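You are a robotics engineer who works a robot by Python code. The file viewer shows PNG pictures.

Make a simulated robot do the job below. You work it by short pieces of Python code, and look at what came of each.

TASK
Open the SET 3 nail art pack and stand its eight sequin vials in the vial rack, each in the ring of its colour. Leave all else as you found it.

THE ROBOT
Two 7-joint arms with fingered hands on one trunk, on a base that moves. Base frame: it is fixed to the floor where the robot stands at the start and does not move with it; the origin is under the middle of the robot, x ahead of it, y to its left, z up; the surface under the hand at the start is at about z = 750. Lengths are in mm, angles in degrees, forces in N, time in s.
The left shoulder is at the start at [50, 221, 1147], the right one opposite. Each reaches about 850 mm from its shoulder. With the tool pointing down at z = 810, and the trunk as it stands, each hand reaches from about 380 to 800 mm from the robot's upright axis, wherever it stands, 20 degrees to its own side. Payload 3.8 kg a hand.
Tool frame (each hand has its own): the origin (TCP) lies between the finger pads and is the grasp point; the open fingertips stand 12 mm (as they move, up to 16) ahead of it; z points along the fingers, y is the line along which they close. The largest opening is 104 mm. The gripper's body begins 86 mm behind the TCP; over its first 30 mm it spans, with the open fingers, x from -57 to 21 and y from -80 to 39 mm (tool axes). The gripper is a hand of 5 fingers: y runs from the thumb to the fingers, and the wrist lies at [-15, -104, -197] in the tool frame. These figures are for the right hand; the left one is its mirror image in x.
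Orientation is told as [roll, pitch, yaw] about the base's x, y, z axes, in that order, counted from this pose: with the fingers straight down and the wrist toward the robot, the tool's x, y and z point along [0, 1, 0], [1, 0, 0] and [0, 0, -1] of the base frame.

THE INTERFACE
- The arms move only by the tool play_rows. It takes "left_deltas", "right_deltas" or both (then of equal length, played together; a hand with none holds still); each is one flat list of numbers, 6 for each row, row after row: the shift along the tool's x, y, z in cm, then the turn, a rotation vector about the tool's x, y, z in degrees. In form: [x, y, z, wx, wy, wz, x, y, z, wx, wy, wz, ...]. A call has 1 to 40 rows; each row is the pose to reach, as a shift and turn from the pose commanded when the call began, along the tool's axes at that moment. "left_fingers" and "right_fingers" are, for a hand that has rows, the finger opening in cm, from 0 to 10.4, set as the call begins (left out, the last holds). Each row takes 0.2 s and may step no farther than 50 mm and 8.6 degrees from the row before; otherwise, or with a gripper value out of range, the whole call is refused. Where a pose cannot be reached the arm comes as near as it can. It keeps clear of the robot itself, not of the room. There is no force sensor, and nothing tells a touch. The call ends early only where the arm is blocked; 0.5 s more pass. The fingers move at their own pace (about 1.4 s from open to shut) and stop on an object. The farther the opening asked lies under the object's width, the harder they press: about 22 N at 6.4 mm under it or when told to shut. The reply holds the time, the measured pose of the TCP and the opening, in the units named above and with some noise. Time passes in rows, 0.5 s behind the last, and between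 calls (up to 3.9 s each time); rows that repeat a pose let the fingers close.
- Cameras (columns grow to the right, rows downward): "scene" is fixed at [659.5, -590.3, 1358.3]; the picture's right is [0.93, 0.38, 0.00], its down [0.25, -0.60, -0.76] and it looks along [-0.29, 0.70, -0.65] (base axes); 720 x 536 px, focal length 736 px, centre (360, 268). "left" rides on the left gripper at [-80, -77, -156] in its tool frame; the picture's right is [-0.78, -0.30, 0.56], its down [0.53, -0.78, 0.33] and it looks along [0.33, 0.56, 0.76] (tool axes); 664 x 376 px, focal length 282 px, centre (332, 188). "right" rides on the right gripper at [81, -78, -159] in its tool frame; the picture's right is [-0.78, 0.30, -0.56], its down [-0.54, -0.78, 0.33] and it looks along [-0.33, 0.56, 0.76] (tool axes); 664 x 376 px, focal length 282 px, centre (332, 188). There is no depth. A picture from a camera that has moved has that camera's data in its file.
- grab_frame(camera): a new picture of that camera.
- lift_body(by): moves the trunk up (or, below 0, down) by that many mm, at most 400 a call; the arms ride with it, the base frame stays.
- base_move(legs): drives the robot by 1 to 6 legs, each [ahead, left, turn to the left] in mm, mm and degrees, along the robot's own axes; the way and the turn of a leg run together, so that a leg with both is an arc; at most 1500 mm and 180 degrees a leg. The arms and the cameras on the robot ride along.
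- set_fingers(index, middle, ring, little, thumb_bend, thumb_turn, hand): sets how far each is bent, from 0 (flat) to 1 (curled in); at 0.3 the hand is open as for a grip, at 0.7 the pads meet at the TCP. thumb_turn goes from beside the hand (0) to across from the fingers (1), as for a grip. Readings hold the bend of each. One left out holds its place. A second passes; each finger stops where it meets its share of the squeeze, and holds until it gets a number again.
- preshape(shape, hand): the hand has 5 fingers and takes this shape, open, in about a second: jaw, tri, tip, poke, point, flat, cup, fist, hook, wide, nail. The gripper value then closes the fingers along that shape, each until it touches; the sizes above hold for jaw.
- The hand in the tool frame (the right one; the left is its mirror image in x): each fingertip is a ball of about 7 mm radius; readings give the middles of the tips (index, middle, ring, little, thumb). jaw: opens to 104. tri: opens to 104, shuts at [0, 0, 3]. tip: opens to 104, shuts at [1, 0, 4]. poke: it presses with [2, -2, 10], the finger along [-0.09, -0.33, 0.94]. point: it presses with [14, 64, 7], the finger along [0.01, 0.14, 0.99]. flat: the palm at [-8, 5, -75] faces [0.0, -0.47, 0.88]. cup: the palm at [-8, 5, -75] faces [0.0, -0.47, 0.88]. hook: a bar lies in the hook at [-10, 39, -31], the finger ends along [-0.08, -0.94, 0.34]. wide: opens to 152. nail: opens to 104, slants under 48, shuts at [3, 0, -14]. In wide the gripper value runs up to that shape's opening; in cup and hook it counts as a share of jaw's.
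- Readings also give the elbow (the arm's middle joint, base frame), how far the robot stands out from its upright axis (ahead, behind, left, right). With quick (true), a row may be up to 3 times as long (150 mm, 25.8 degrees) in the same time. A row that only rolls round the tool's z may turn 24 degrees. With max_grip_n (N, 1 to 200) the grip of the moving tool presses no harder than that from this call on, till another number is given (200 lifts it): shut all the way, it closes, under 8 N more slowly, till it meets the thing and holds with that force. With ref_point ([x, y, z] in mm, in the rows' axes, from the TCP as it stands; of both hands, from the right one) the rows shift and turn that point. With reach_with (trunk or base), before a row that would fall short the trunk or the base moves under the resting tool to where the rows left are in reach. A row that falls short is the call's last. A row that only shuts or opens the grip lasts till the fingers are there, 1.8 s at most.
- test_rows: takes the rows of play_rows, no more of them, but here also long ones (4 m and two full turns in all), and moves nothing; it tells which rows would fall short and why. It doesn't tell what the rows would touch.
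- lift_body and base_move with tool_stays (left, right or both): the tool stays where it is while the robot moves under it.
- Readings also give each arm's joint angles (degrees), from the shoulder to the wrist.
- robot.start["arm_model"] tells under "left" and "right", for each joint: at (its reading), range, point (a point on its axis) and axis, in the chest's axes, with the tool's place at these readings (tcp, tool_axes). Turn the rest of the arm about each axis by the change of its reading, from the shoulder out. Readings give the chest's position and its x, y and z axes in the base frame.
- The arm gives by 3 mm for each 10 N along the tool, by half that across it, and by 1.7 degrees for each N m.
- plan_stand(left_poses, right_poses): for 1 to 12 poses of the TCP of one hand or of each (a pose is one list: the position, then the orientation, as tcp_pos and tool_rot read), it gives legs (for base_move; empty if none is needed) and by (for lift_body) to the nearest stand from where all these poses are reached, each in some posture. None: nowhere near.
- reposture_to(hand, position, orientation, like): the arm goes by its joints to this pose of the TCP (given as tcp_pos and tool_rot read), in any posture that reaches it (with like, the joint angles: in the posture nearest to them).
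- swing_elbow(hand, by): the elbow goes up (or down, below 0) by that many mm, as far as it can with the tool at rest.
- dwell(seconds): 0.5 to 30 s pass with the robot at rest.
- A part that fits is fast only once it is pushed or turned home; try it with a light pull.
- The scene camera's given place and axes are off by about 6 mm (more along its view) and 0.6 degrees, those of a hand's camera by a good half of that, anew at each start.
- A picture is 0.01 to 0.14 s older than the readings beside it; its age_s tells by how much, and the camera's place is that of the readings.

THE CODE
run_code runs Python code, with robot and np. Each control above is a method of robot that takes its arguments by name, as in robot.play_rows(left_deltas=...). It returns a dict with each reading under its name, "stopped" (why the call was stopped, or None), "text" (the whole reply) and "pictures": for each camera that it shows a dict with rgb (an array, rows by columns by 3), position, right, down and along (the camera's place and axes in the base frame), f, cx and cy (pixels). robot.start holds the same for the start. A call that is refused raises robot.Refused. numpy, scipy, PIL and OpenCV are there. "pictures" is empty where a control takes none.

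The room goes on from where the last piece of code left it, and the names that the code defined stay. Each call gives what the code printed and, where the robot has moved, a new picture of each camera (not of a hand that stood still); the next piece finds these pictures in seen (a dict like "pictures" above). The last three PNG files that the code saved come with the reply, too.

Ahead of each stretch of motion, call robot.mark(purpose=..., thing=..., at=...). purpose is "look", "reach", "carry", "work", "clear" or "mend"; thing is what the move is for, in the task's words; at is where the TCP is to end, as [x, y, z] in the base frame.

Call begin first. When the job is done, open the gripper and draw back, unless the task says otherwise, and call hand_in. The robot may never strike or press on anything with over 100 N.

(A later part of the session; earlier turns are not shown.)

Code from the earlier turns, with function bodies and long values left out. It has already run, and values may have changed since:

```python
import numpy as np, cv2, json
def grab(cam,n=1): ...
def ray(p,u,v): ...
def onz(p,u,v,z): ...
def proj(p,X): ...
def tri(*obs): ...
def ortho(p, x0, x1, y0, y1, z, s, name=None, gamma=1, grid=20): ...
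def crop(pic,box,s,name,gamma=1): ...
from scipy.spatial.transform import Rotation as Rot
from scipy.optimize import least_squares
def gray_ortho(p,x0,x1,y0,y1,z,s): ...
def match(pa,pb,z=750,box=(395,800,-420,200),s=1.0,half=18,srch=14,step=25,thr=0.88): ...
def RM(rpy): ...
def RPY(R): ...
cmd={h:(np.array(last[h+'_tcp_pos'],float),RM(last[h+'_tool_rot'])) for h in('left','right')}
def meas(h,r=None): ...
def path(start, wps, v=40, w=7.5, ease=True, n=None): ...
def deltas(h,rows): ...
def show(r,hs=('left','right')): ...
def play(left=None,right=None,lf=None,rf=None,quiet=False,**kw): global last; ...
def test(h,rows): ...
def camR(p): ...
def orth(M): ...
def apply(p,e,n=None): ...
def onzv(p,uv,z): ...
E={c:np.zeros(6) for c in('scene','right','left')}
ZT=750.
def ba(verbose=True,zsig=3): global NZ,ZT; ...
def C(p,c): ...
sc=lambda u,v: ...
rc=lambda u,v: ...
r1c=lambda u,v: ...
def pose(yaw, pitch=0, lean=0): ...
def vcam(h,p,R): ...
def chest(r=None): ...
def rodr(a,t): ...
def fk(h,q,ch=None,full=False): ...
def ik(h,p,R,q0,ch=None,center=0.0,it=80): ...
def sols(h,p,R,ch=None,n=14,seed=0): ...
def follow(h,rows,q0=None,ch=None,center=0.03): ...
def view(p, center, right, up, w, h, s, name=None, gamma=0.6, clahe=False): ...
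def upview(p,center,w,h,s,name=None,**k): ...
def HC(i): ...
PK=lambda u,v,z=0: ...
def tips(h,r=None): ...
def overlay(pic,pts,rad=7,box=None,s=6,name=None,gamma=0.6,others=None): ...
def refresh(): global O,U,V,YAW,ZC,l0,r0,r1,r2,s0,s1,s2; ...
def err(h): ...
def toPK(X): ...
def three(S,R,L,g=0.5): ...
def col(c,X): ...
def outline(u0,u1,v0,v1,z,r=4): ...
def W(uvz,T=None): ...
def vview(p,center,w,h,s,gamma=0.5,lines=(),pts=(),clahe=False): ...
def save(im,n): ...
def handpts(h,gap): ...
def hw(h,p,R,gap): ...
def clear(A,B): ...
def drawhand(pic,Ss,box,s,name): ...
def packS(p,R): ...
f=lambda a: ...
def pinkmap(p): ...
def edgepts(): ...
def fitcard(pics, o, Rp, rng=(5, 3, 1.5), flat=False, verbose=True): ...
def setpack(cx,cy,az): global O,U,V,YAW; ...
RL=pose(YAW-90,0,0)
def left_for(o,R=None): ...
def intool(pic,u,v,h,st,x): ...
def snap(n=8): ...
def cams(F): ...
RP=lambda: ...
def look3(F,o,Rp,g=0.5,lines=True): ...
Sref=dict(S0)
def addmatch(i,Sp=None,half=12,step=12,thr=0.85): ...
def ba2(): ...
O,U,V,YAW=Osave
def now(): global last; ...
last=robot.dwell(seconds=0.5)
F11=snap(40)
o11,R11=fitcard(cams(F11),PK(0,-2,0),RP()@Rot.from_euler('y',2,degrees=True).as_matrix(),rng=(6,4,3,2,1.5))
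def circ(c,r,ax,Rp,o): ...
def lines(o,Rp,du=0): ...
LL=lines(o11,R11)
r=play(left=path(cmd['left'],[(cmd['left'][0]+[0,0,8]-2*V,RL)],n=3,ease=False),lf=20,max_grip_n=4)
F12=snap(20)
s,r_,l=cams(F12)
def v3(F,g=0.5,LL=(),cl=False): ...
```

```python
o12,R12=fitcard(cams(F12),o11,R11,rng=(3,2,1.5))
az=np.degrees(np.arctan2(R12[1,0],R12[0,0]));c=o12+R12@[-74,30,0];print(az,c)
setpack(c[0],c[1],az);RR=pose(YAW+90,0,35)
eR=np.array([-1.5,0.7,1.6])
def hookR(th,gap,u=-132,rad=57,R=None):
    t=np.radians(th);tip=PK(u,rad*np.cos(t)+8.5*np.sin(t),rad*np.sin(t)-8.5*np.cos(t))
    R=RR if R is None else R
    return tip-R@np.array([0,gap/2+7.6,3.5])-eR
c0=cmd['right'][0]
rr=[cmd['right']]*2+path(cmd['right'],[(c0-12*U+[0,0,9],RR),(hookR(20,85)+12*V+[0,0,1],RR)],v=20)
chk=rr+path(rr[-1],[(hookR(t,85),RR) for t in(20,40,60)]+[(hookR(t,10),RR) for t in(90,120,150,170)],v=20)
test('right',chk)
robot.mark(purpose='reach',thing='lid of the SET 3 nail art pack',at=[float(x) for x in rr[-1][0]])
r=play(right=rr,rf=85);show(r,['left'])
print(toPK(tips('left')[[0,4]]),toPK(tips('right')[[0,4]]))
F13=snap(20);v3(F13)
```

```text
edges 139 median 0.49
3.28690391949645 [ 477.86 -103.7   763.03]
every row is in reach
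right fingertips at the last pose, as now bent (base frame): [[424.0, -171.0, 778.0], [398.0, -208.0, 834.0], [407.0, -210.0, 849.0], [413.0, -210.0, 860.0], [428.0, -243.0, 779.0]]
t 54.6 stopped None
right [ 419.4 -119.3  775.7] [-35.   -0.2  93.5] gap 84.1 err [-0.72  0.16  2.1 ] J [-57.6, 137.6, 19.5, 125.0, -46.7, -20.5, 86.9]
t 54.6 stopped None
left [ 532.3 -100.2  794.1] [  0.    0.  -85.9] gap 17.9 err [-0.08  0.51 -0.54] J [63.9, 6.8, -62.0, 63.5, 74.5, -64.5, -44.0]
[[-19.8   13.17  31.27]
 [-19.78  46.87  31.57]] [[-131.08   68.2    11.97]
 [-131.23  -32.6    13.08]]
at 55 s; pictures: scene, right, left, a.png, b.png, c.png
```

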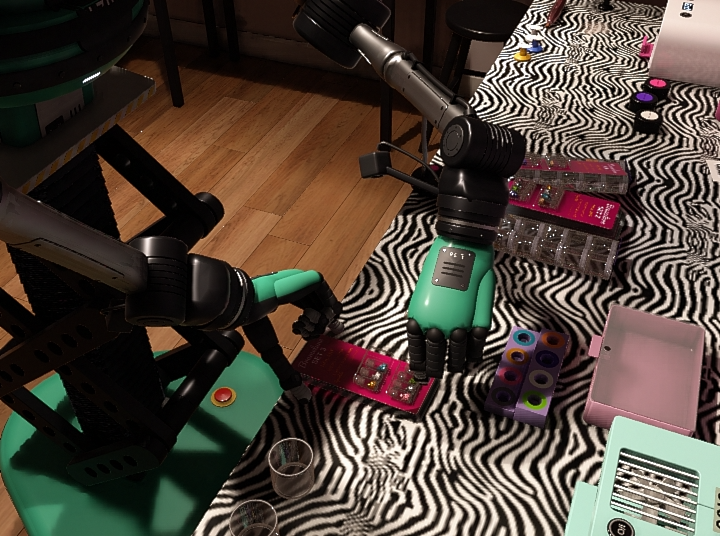

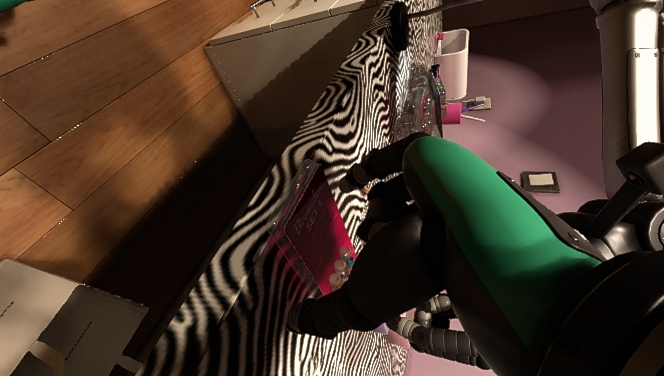

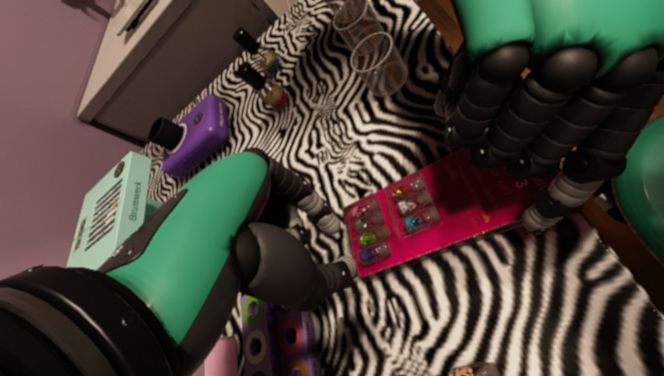

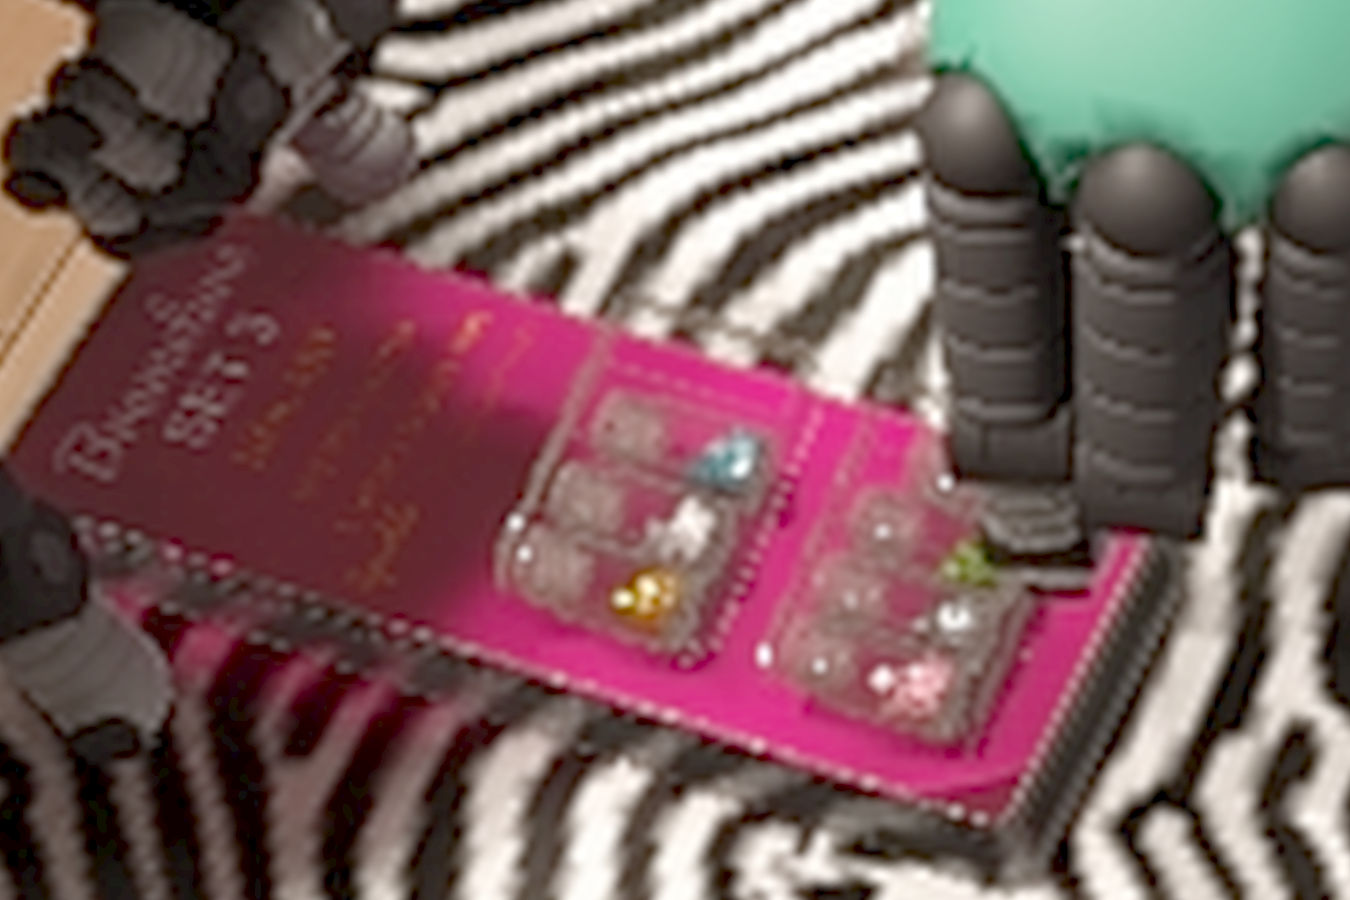

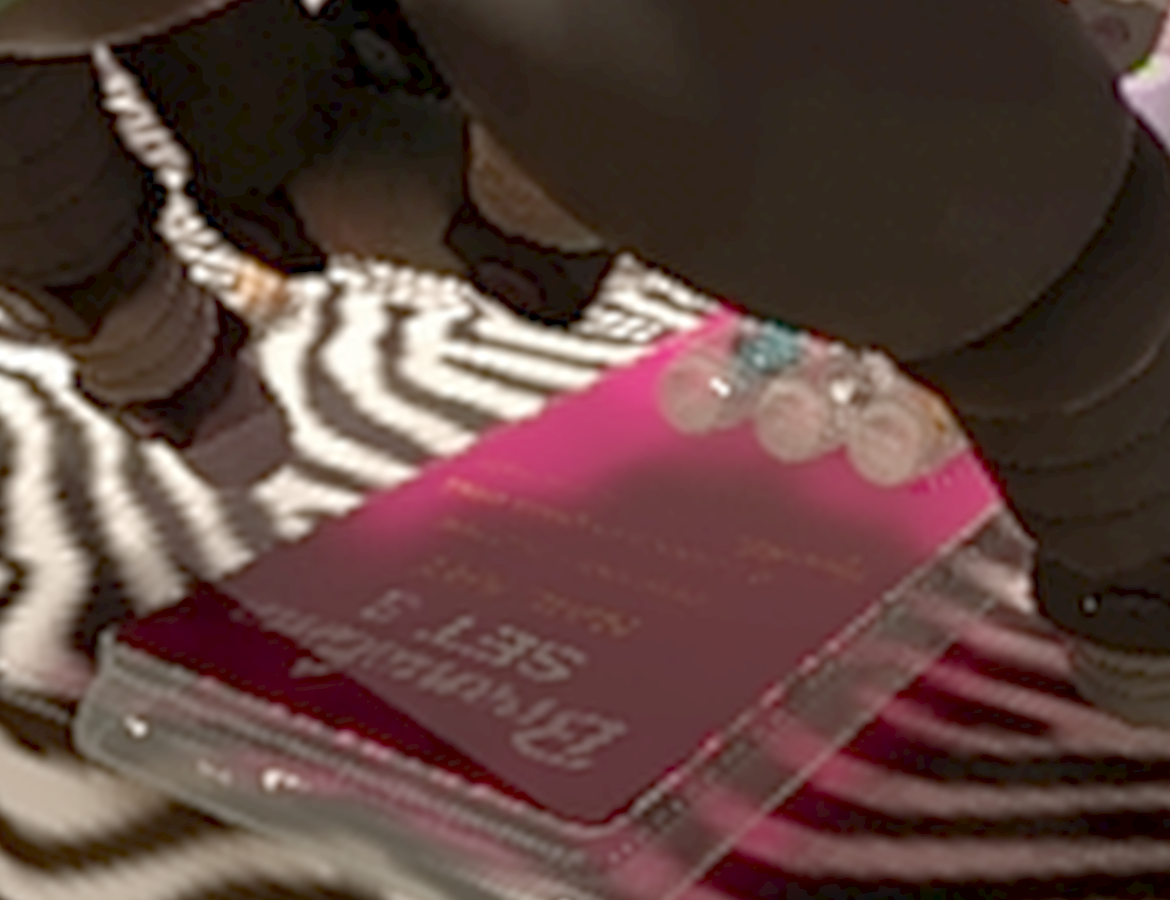

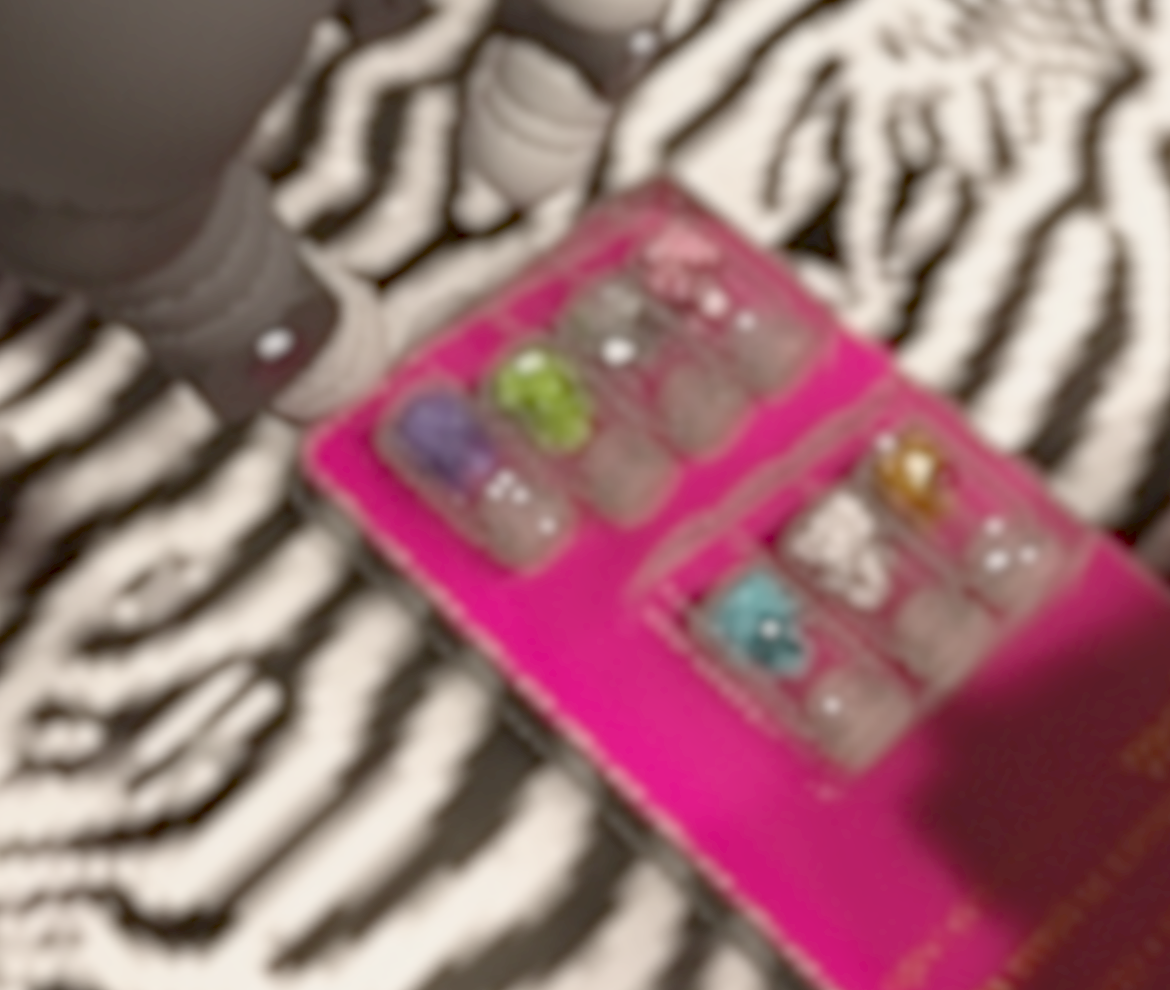

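```python
s,r_,l=cams(F13)
o13,R13=fitcard(cams(F13),PK(-14,-9,0),Rot.from_euler('z',-5,degrees=True).as_matrix(),rng=(9,6,4,3,2,1.5),flat=True)
az=np.degrees(np.arctan2(R13[1,0],R13[0,0]));c=o13+R13@[-74,30,0];print(az,c)
setpack(c[0],c[1],az)
print(toPK(tips('left')[[0,4]]),toPK(tips('right')[[0,4]]))
Xo=onz(l,463,370,ZT+5.2);print('orange',Xo,proj(s,Xo),proj(r_,Xo))
def lidline(th):
    t=np.radians(th);Q=np.array([[1,0,0],[0,np.cos(t),-np.sin(t)],[0,np.sin(t),np.cos(t)]])
    return [W(outline(-148,0,0,60,0.3)@Q.T),W(outline(-75,-44,6.5,53.5,0.3,3)@Q.T),W(outline(-37,-6,6.5,53.5,0.3,3)@Q.T)]
LL=[W(outline(-148,0,0,60,0))]+lidline(15)
v3(F13,LL=LL)
save(np.hstack([vview(l,Xo,60,60,8),vview(r_,Xo,60,60,8),vview(s,Xo,60,60,8)]),'c.png')
```

```text
edges 167 median 0.55
-2.8795713121339235 [ 464.17 -106.56  759.84]
[[-4.78 22.63 31.27]
 [-8.38 56.15 31.57]] [[-121.32   65.4    11.97]
 [-110.65  -34.84   13.08]]
orange [494.14  -9.28 754.28] [418.5  321.56] [363.58 191.27]
at 55 s; pictures: a.png, b.png, c.png
```

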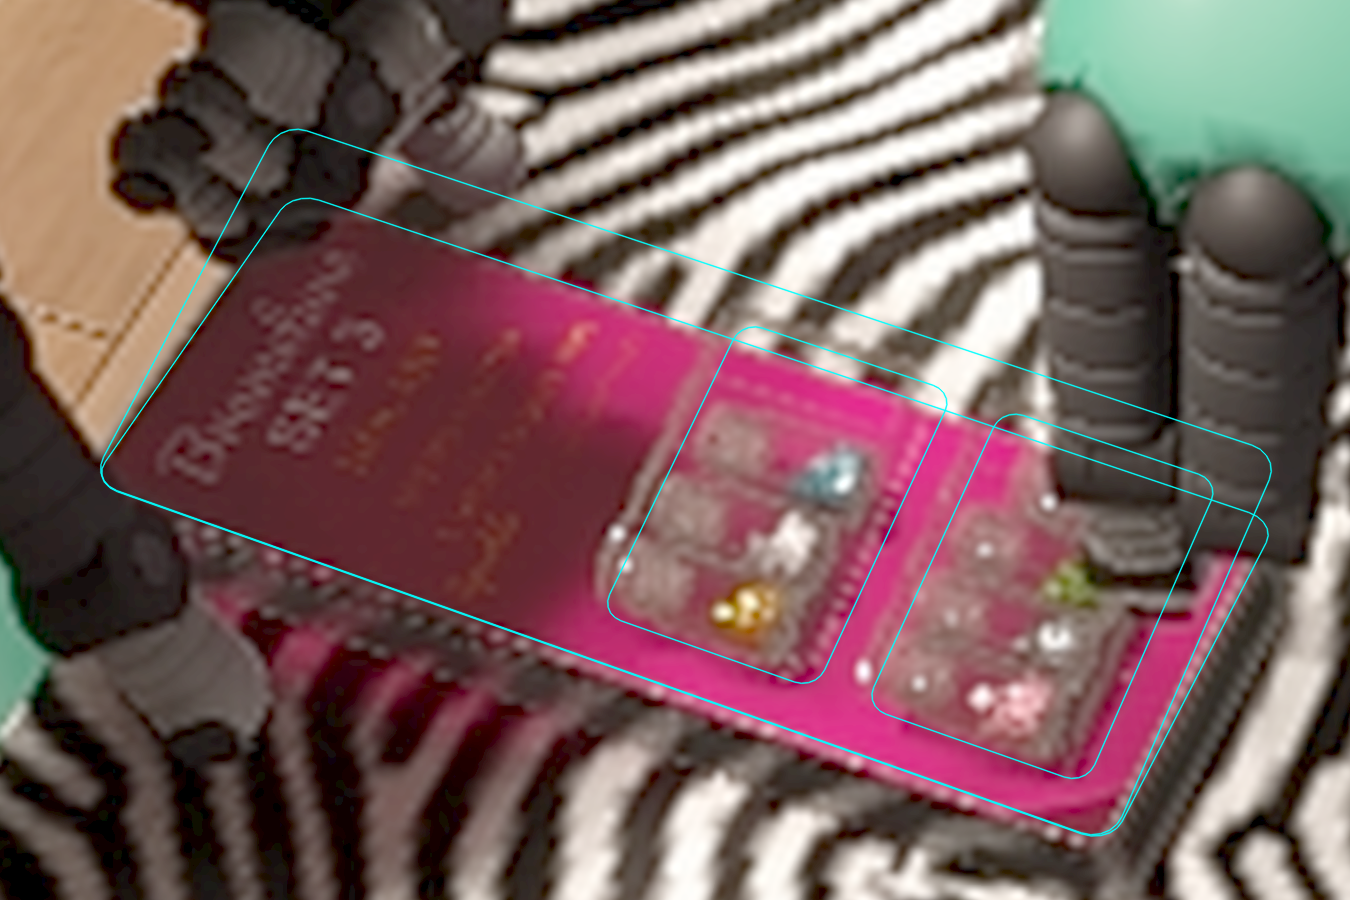

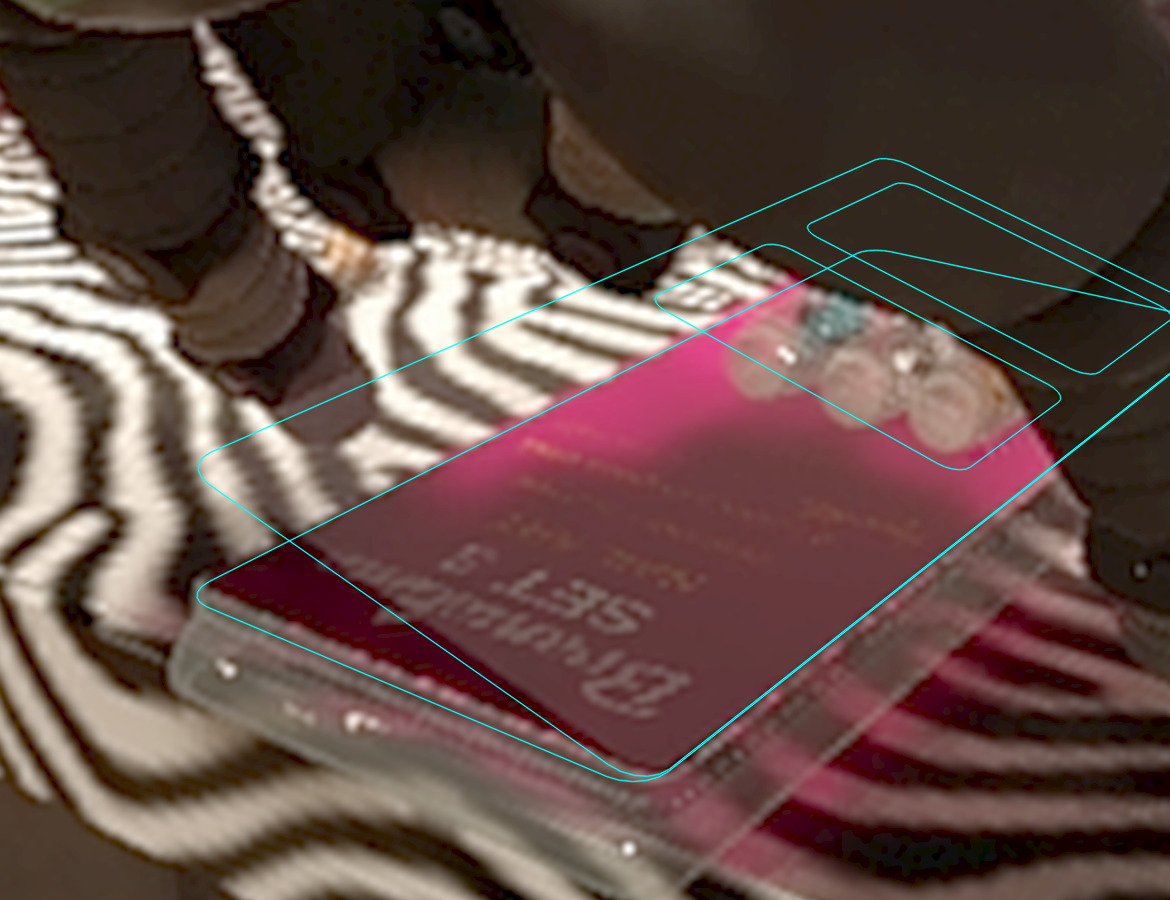

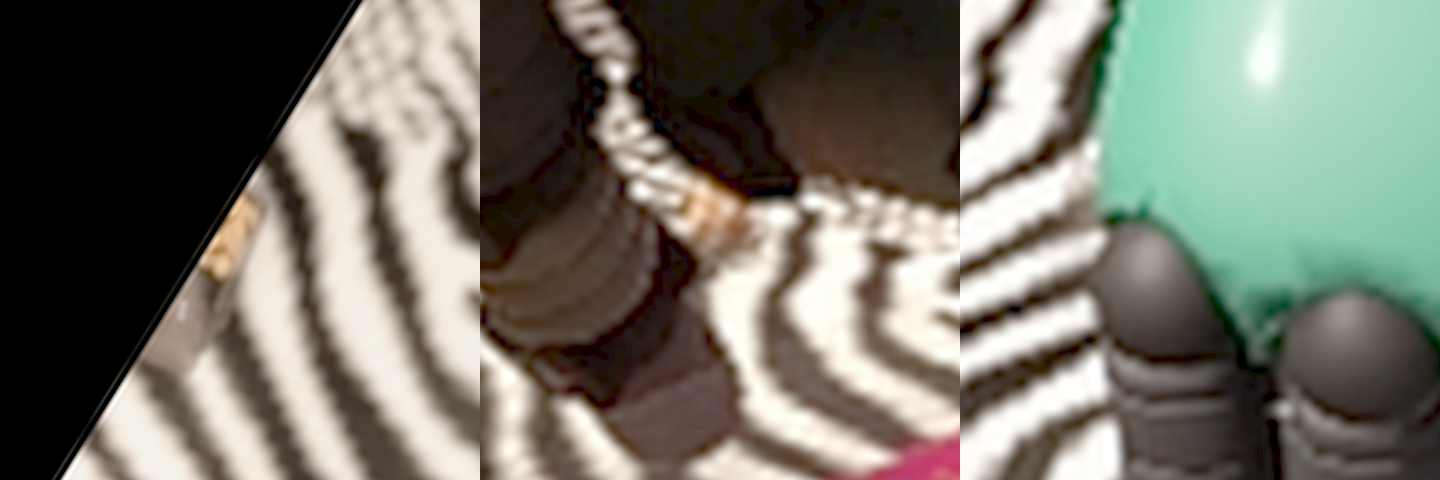

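```python
def handpts(h,gap):
    y=gap/2+7.6;S=[]
    def cap(a,b,ra,rb,n=4):
        for t in np.linspace(0,1,n): S.append(np.r_[np.array(a)*(1-t)+np.array(b)*t,ra*(1-t)+rb*t])
    yd=np.interp(gap,[0,10,40,85,104],[18,22,34,52,59]);yp=np.interp(gap,[0,10,40,85,104],[31,33,38,45,48]);yt=np.interp(gap,[0,10,40,85,104],[19,24,36,50,55])
    cap([0,y,3.5],[2,yd,-8],7.5,9,2);cap([2,yd,-8],[5,yp,-33],9,9.5,3);cap([5,yp,-33],[8,32,-72],9.5,12)
    cap([0,-y,2.2],[0,-yt,-16],8.3,10,2);cap([0,-yt,-16],[2,-32-gap*.12,-55],10,12);cap([2,-32-gap*.12,-55],[3,-35,-100],12,18)
    for x,yp_,zp,tp in((-12,25,-27,[-9,-4,-47]),(-28,16,-34,[-25,-7,-55]),(-44,11,-41,[-36,-8,-61])):
        cap([x,30,-73],[x,yp_,zp],11,10);cap([x,yp_,zp],[tp[0],-3,zp-4],10,9,3);cap([tp[0],-3,zp-4],tp,9,8,2)
    for x in(3,-18,-39): cap([x,20,-78],[x,-35,-128],19,24)
    cap([-15,-55,-148],[-15,-104,-197],40,48,3)
    S.append([84,-81,-166,22]);cap([60,-84,-168],[25,-95,-185],10,10,2)
    S=np.array(S,float)
    if h=='left': S[:,0]*=-1
    return S
def lidS(th):
    t=np.radians(th);Q=np.array([[1,0,0],[0,np.cos(t),-np.sin(t)],[0,np.sin(t),np.cos(t)]])
    gu,gv=np.meshgrid(np.linspace(-148,0,50),np.linspace(0,60,21));A=np.stack([gu.ravel(),gv.ravel(),np.zeros(gu.size)],1)
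    gu,gv=np.meshgrid(np.linspace(-74,-7,18),np.linspace(8,52,12));B=np.stack([gu.ravel(),gv.ravel(),np.full(gu.size,12.)],1)
    X=W(np.vstack([A,B])@Q.T);return np.c_[X,np.zeros(len(X))]
RLh=pose(YAW-90,40,-20);eL=np.array([0.3,0,0])
def hookL(th,gap=50,u=-85,rad=56):
    t=np.radians(th);return thumbL(u,rad*np.cos(t)+9*np.sin(t),rad*np.sin(t)-9*np.cos(t),gap)
def thumbL(u,v,z,gap=50): return PK(u,v,z)-RLh@np.array([0,-(gap/2+7.8),2.2])-eL
c0=cmd['right'][0];ROB=pose(78,20,28)
rr=path(cmd['right'],[(c0+[0,0,30]-5*U,RR),(c0+[10,-70,65],pose(90,4,34)),(np.array([580,-250,838.]),ROB)],v=30)
c0=cmd['left'][0]
rl=[cmd['left']]*1+path(cmd['left'],[(c0+[0,15,30],pose(-88,6,-2)),(thumbL(-70,85,35),pose(YAW-90,34,-17)),(thumbL(-85,72,5),RLh)],v=22,w=6.5)
n=max(len(rl),len(rr));rl+=[rl[-1]]*(n-len(rl));rr+=[rr[-1]]*(n-len(rr))
rl2=path(rl[-1],[(thumbL(-85,66,7.5),RLh),(thumbL(-85,60,11),RLh)]+[(hookL(t),RLh) for t in (30,45,60)],v=10)
q=last['left_joint angles'];Ld=lidS(15)
for (p,R),(p2,R2_) in zip(rl+rl2,rr+[rr[-1]]*len(rl2)):
    Hl=hw('left',p,R,50);Hr=hw('right',p2,R2_,60);q,e,pts=ik('left',p,R,q,center=0.03,it=30);fa=pts[3]+np.linspace(0,1,20)[:,None]*(pts[5]-pts[3])
    print(p.round(0),'hands',round(clear(Hl,Hr)),'L-lid',round(clear(Hl,Ld)),'R-lid',round(clear(Hr,Ld)),'low',round((Hl[:,2]-Hl[:,3]).min()-ZT),round((Hr[:,2]-Hr[:,3]).min()-ZT),'lamp',round(np.linalg.norm(fa-[410,260,900],axis=1).min()),q.round(0))
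print(robot.test_rows(left_deltas=deltas('left',rl+rl2),right_deltas=deltas('right',rr+[rr[-1]]*len(rl2)))['text'])
print([round(clear(hw('left',hookL(t),RLh,50)[13:],lidS(t))) for t in (20,30,60,90,120,150,175)],[round(clear(hw('left',hookL(t),RLh,50)[:9],lidS(t))) for t in (20,30,60,90,120,150,175)])
```

```text
[ 532. -101.  795.] hands 76 L-lid 10 R-lid 2 low 35 28 lamp 136 [ 64.   7. -62.  63.  75. -64. -44.]
[532. -96. 804.] hands 73 L-lid 19 R-lid 25 low 44 49 lamp 131 [ 64.   9. -61.  66.  76. -64. -45.]
[532. -86. 824.] hands 73 L-lid 37 R-lid 44 low 61 60 lamp 124 [ 63.  13. -59.  71.  79. -64. -47.]
[520. -84. 823.] hands 71 L-lid 39 R-lid 59 low 57 71 lamp 110 [ 58.  17. -57.  79.  80. -58. -49.]
[506. -82. 822.] hands 56 L-lid 37 R-lid 65 low 52 76 lamp 99 [ 52.  21. -55.  85.  81. -53. -53.]
[493. -79. 820.] hands 41 L-lid 34 R-lid 68 low 48 74 lamp 93 [ 46.  24. -53.  90.  84. -48. -58.]
[480. -77. 819.] hands 51 L-lid 31 R-lid 74 low 44 72 lamp 90 [ 40.  26. -50.  94.  88. -44. -66.]
[467. -77. 815.] hands 79 L-lid 26 R-lid 81 low 37 70 lamp 92 [ 33.  27. -47.  96.  94. -40. -76.]
[458. -84. 797.] hands 108 L-lid 10 R-lid 90 low 17 69 lamp 106 [ 28.  25. -44.  94.  98. -38. -85.]
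[453. -88. 787.] hands 138 L-lid 9 R-lid 107 low 8 67 lamp 117 [ 25.  23. -43.  93. 100. -38. -90.]
[453. -88. 787.] hands 151 L-lid 9 R-lid 117 low 8 66 lamp 117 [ 25.  23. -42.  93.  99. -39. -90.]
[453. -92. 789.] hands 148 L-lid 5 R-lid 117 low 9 66 lamp 120 [ 25.  22. -42.  93.  98. -39. -89.]
[ 452. -100.  794.] hands 142 L-lid -4 R-lid 117 low 14 66 lamp 125 [ 25.  21. -43.  94.  96. -38. -88.]
[ 452. -105.  801.] hands 136 L-lid -4 R-lid 117 low 21 66 lamp 126 [ 26.  21. -43.  94.  94. -38. -85.]
[ 452. -110.  809.] hands 131 L-lid 3 R-lid 117 low 29 66 lamp 128 [ 26.  21. -43.  95.  93. -38. -83.]
[ 452. -115.  817.] hands 125 L-lid 6 R-lid 117 low 37 66 lamp 130 [ 27.  20. -44.  96.  91. -37. -81.]
[ 451. -121.  823.] hands 119 L-lid 12 R-lid 117 low 43 66 lamp 133 [ 28.  20. -44.  97.  90. -37. -78.]
[ 451. -124.  826.] hands 116 L-lid 16 R-lid 117 low 47 66 lamp 134 [ 28.  20. -44.  97.  89. -37. -77.]
every row is in reach
left fingertips at the last pose, as now bent (base frame): [[451.0, -140.0, 835.0], [444.0, -92.0, 861.0], [458.0, -81.0, 868.0], [466.0, -74.0, 876.0], [453.0, -113.0, 814.0]]
right fingertips at the last pose, as now bent (base frame): [[590.0, -203.0, 853.0], [561.0, -265.0, 881.0], [569.0, -275.0, 894.0], [575.0, -281.0, 904.0], [571.0, -295.0, 820.0]]
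[23, 25, 29, 33, 38, 37, 28] [29, 34, 40, 48, 51, 56, 60]
at 55 s; pictures: scene
```

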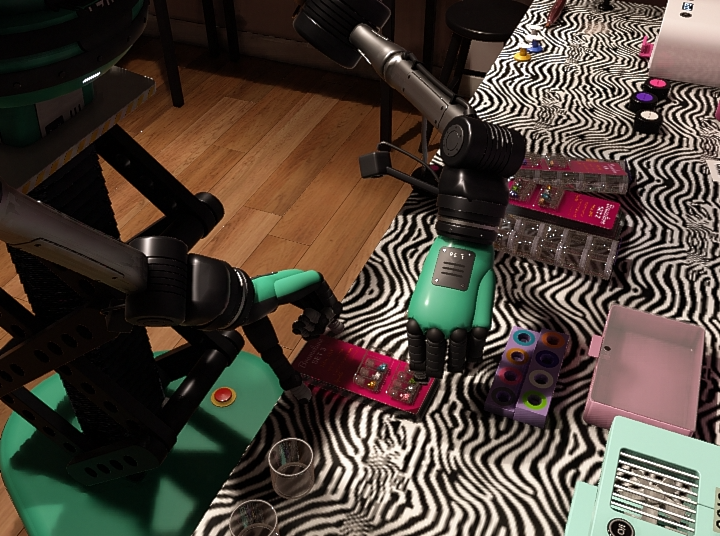

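```python
robot.mark(purpose='reach',thing='lid of the SET 3 nail art pack',at=[float(x) for x in rl[-1][0]])
r=play(left=rl,right=rr,lf=50,rf=60)
print(toPK(tips('left')[[0,4]]))
F14=snap(12)
def v3(F,g=0.5,LL=(),cl=False,c=None):
    s,r_,l=cams(F);c=PK(-70,25,10) if c is None else c
    save(vview(s,c,180,120,7.5,g,LL,clahe=cl),'a.png');save(vview(r_,c,170,120,7.5,g,LL,clahe=cl),'b.png');save(vview(l,c,150,120,8,g,LL,clahe=cl),'c.png')
v3(F14,LL=[W(outline(-148,0,0,60,0))]+lidline(15)[:1])
```

```text
t 58.0 stopped None
left [453.7 -88.9 786.3] [ 20.3 -40.1 -92.9] gap 49.2 err [ 0.65 -1.11 -1.19] J [24.9, 23.5, -43.1, 93.5, 100.3, -37.3, -90.9]
right [ 578.9 -248.3  838.6] [-27.9 -20.2  78. ] gap 60.8 err [-1.1  1.7  0.6] J [-67.6, 119.7, 40.4, 89.4, 21.0, 27.4, 32.4]
[[-83.74  20.44  44.01]
 [-84.39  70.83   2.78]]
at 58 s; pictures: scene, right, left, a.png, b.png, c.png
```

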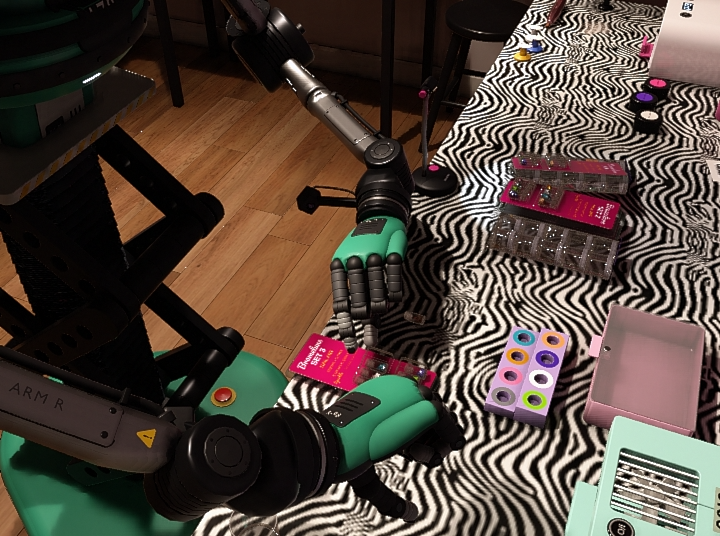

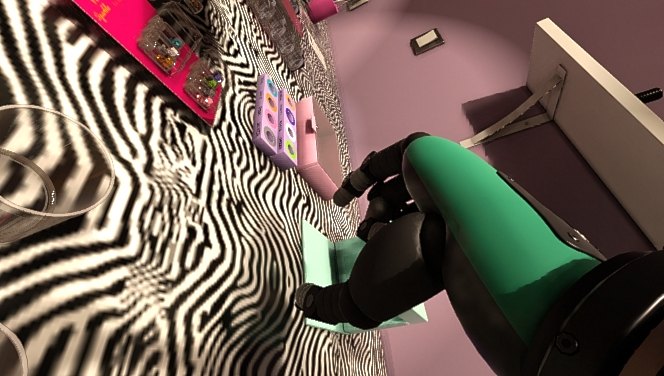

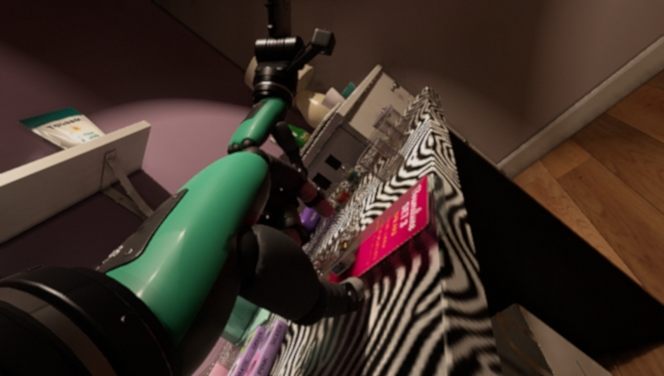

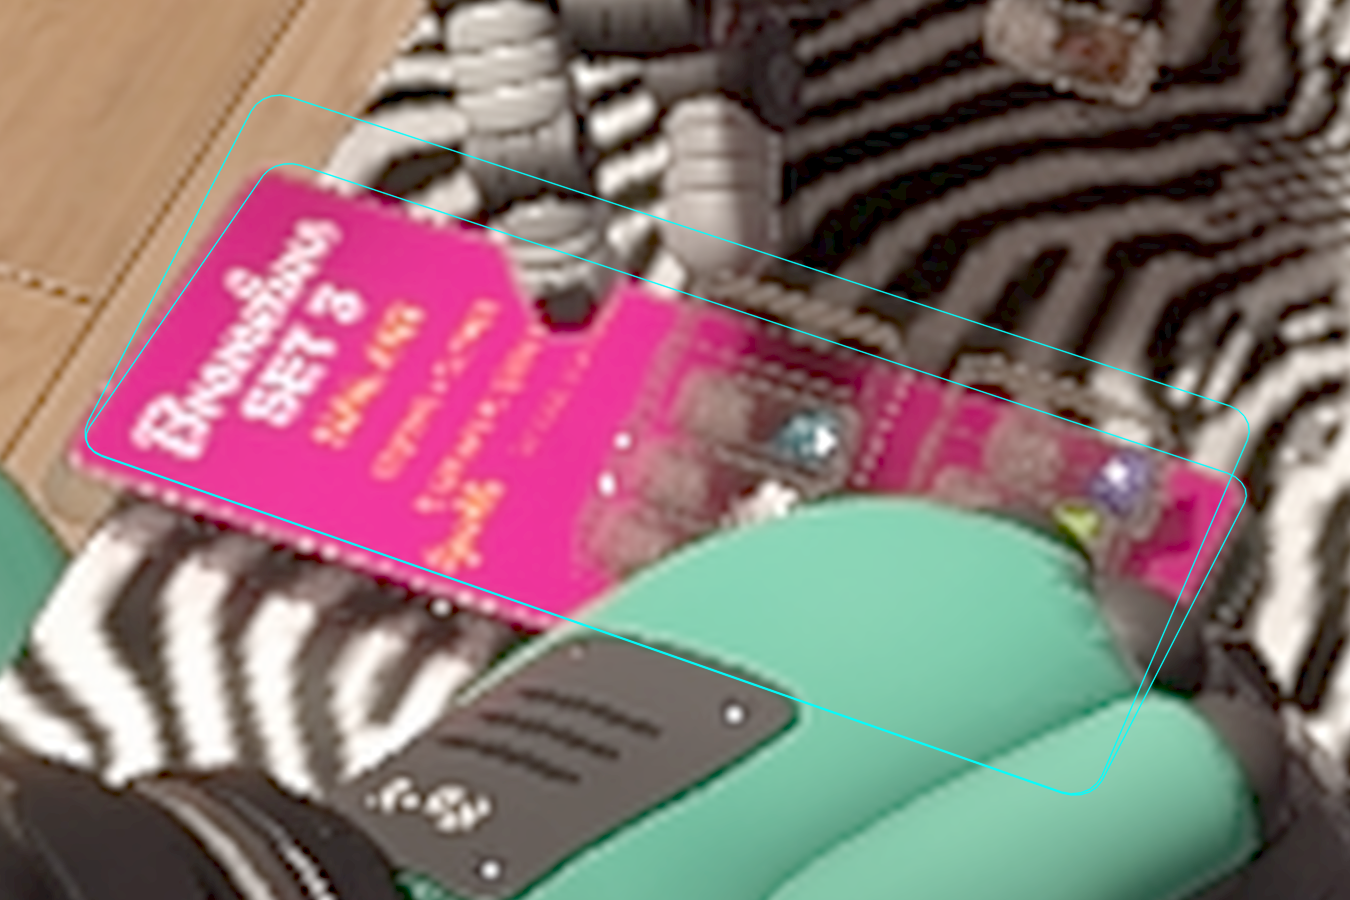

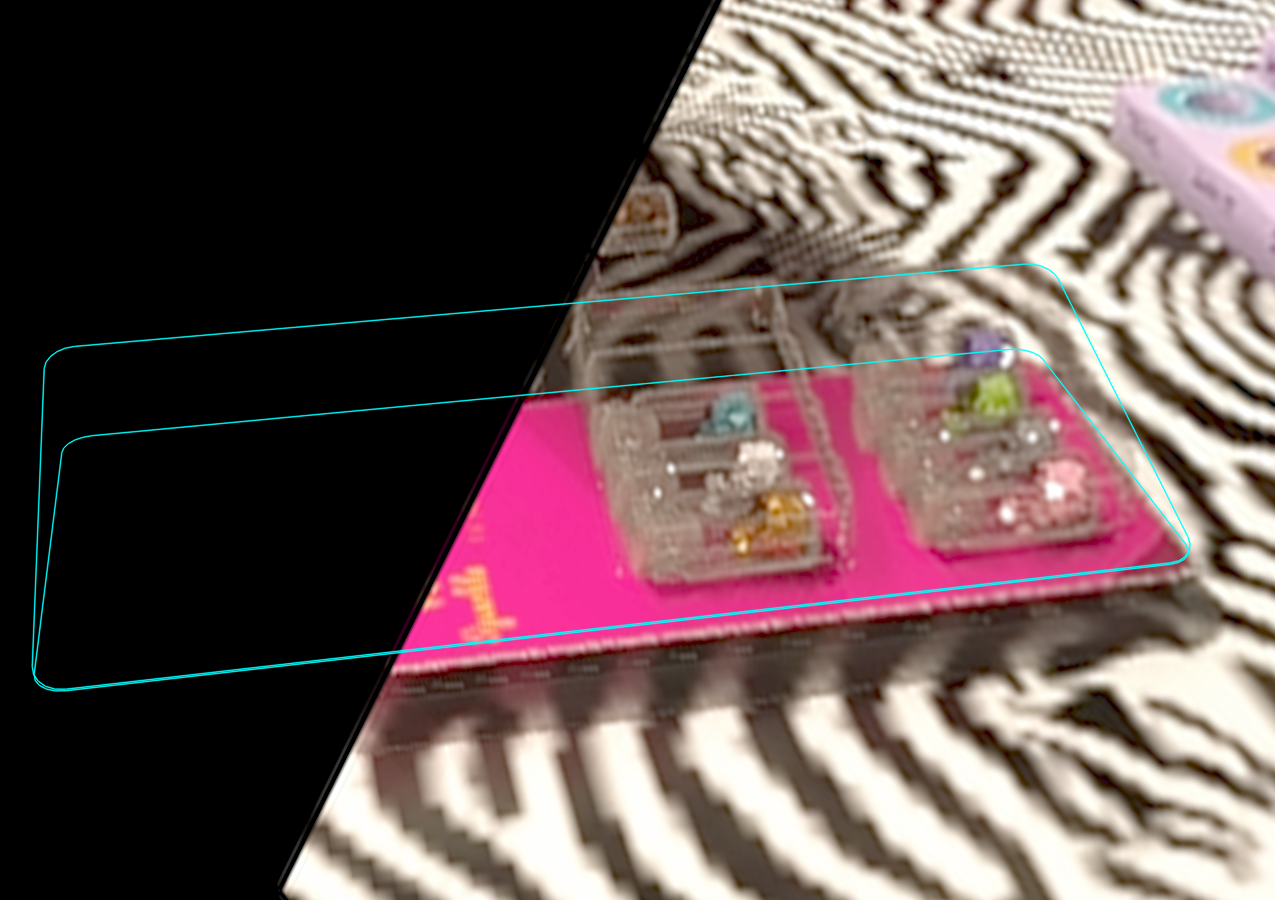

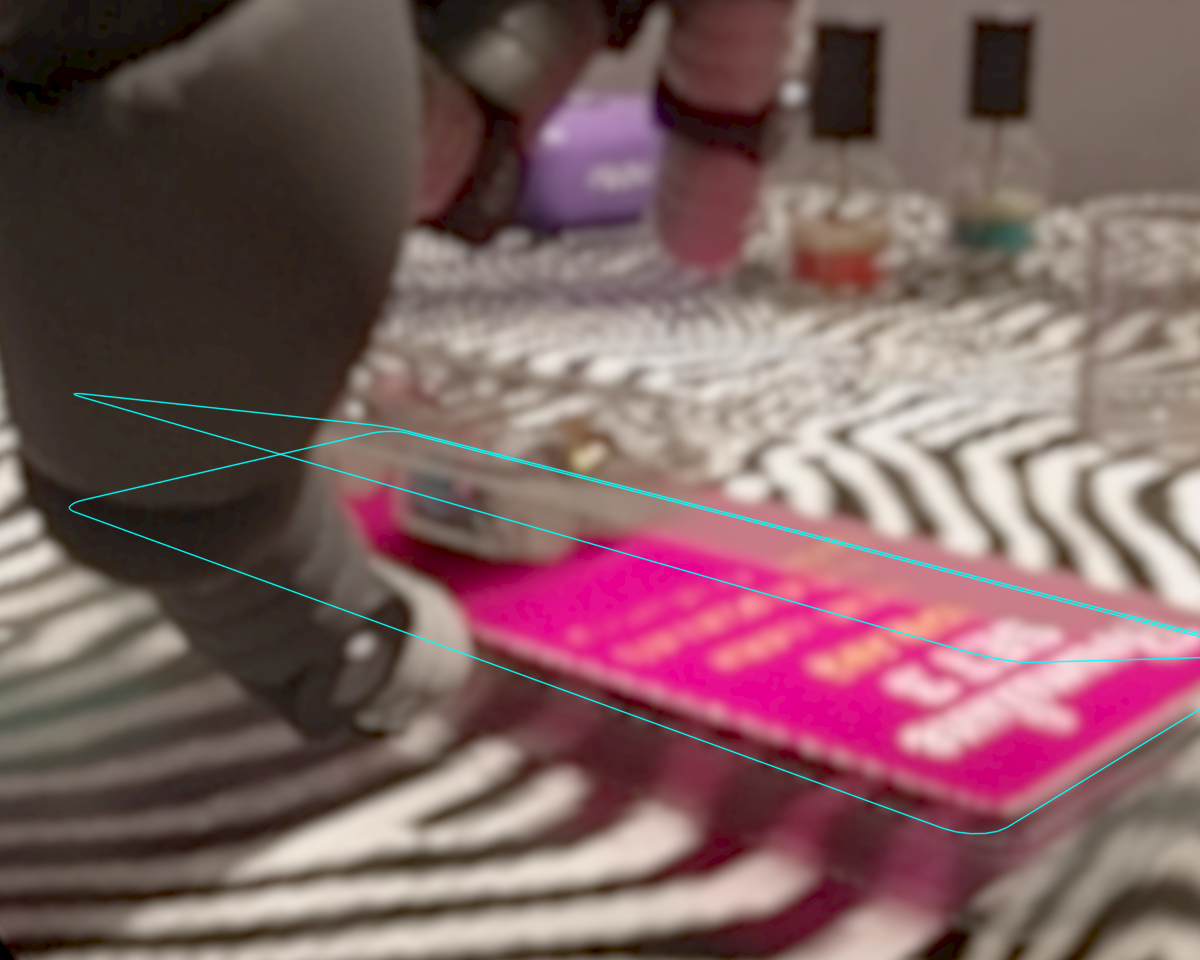

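```python
def fix(pic,cam,verbose=True):
    # per-picture correction of a hand camera by the table pattern
    s=C(Sref,'scene');c=C(pic,cam)
    M=match(s,c,z=ZT,step=10,half=11,srch=7,box=(388,800,-400,200),thr=0.85)
    if len(M)<8:
        if verbose: print(cam,'few matches',len(M))
        return c
    Xs=np.c_[M[:,4:6],np.full(len(M),ZT)]
    def res(n,pri=True):
        d=(proj(apply(pic,E[cam],n),Xs)-M[:,2:4]).ravel()/0.3
        return np.r_[d/(1+(d/2)**2)**.5*min(1,(40/len(M))**.5),n[:3]/0.6,n[3:]/0.1] if pri else d*0.3
    n=least_squares(lambda n:np.r_[res(n,False)/(1+(res(n,False)/2)**2)**.25,n[:3]/0.6,n[3:]/0.1],np.zeros(6)).x
    n=least_squares(res,n).x
    if verbose: print(cam,len(M),'n',n,'med px',np.median(abs(res(n,False))).round(2))
    return apply(pic,E[cam],n)
def cams(F):
    if 'c' not in F: F['c']=[C(F['S'],'scene'),fix(F['R'],'right'),fix(F['L'],'left')]
    return F['c']
def refit(F,**k):
    o,Rp=fitcard(cams(F),O,RP(),rng=k.pop('rng',(5,3,2,1.5)),flat=k.pop('flat',True))
    az=np.degrees(np.arctan2(Rp[1,0],Rp[0,0]));c=o+Rp@[-74,30,0];print('pack',az.round(2),c,np.degrees(Rot.from_matrix(Rp).as_rotvec()))
    return c,az
c,az=refit(F14,flat=False)
c,az=refit(F14);setpack(c[0],c[1],az)
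print(toPK(tips('left')[[0,4]]))
v3(F14,LL=[W(outline(-148,0,0,60,0))]+lidline(15)[:1])
```

```text
right 415 n [0.15 0.45 0.26 0.12 0.01 0.01] med px 0.05
left 45 n [-0.7   0.21 -1.38 -0.01  0.05 -0.03] med px 0.14
edges 129 median 0.32
pack -2.35 [ 462.91 -110.4   760.85] [ 3.06  0.02 -2.35]
edges 104 median 0.4
pack -2.54 [ 463.26 -111.07  759.83] [ 0.01 -0.   -2.54]
[[-83.09  25.04  44.01]
 [-83.44  75.43   2.78]]
at 58 s; pictures: a.png, b.png, c.png
```

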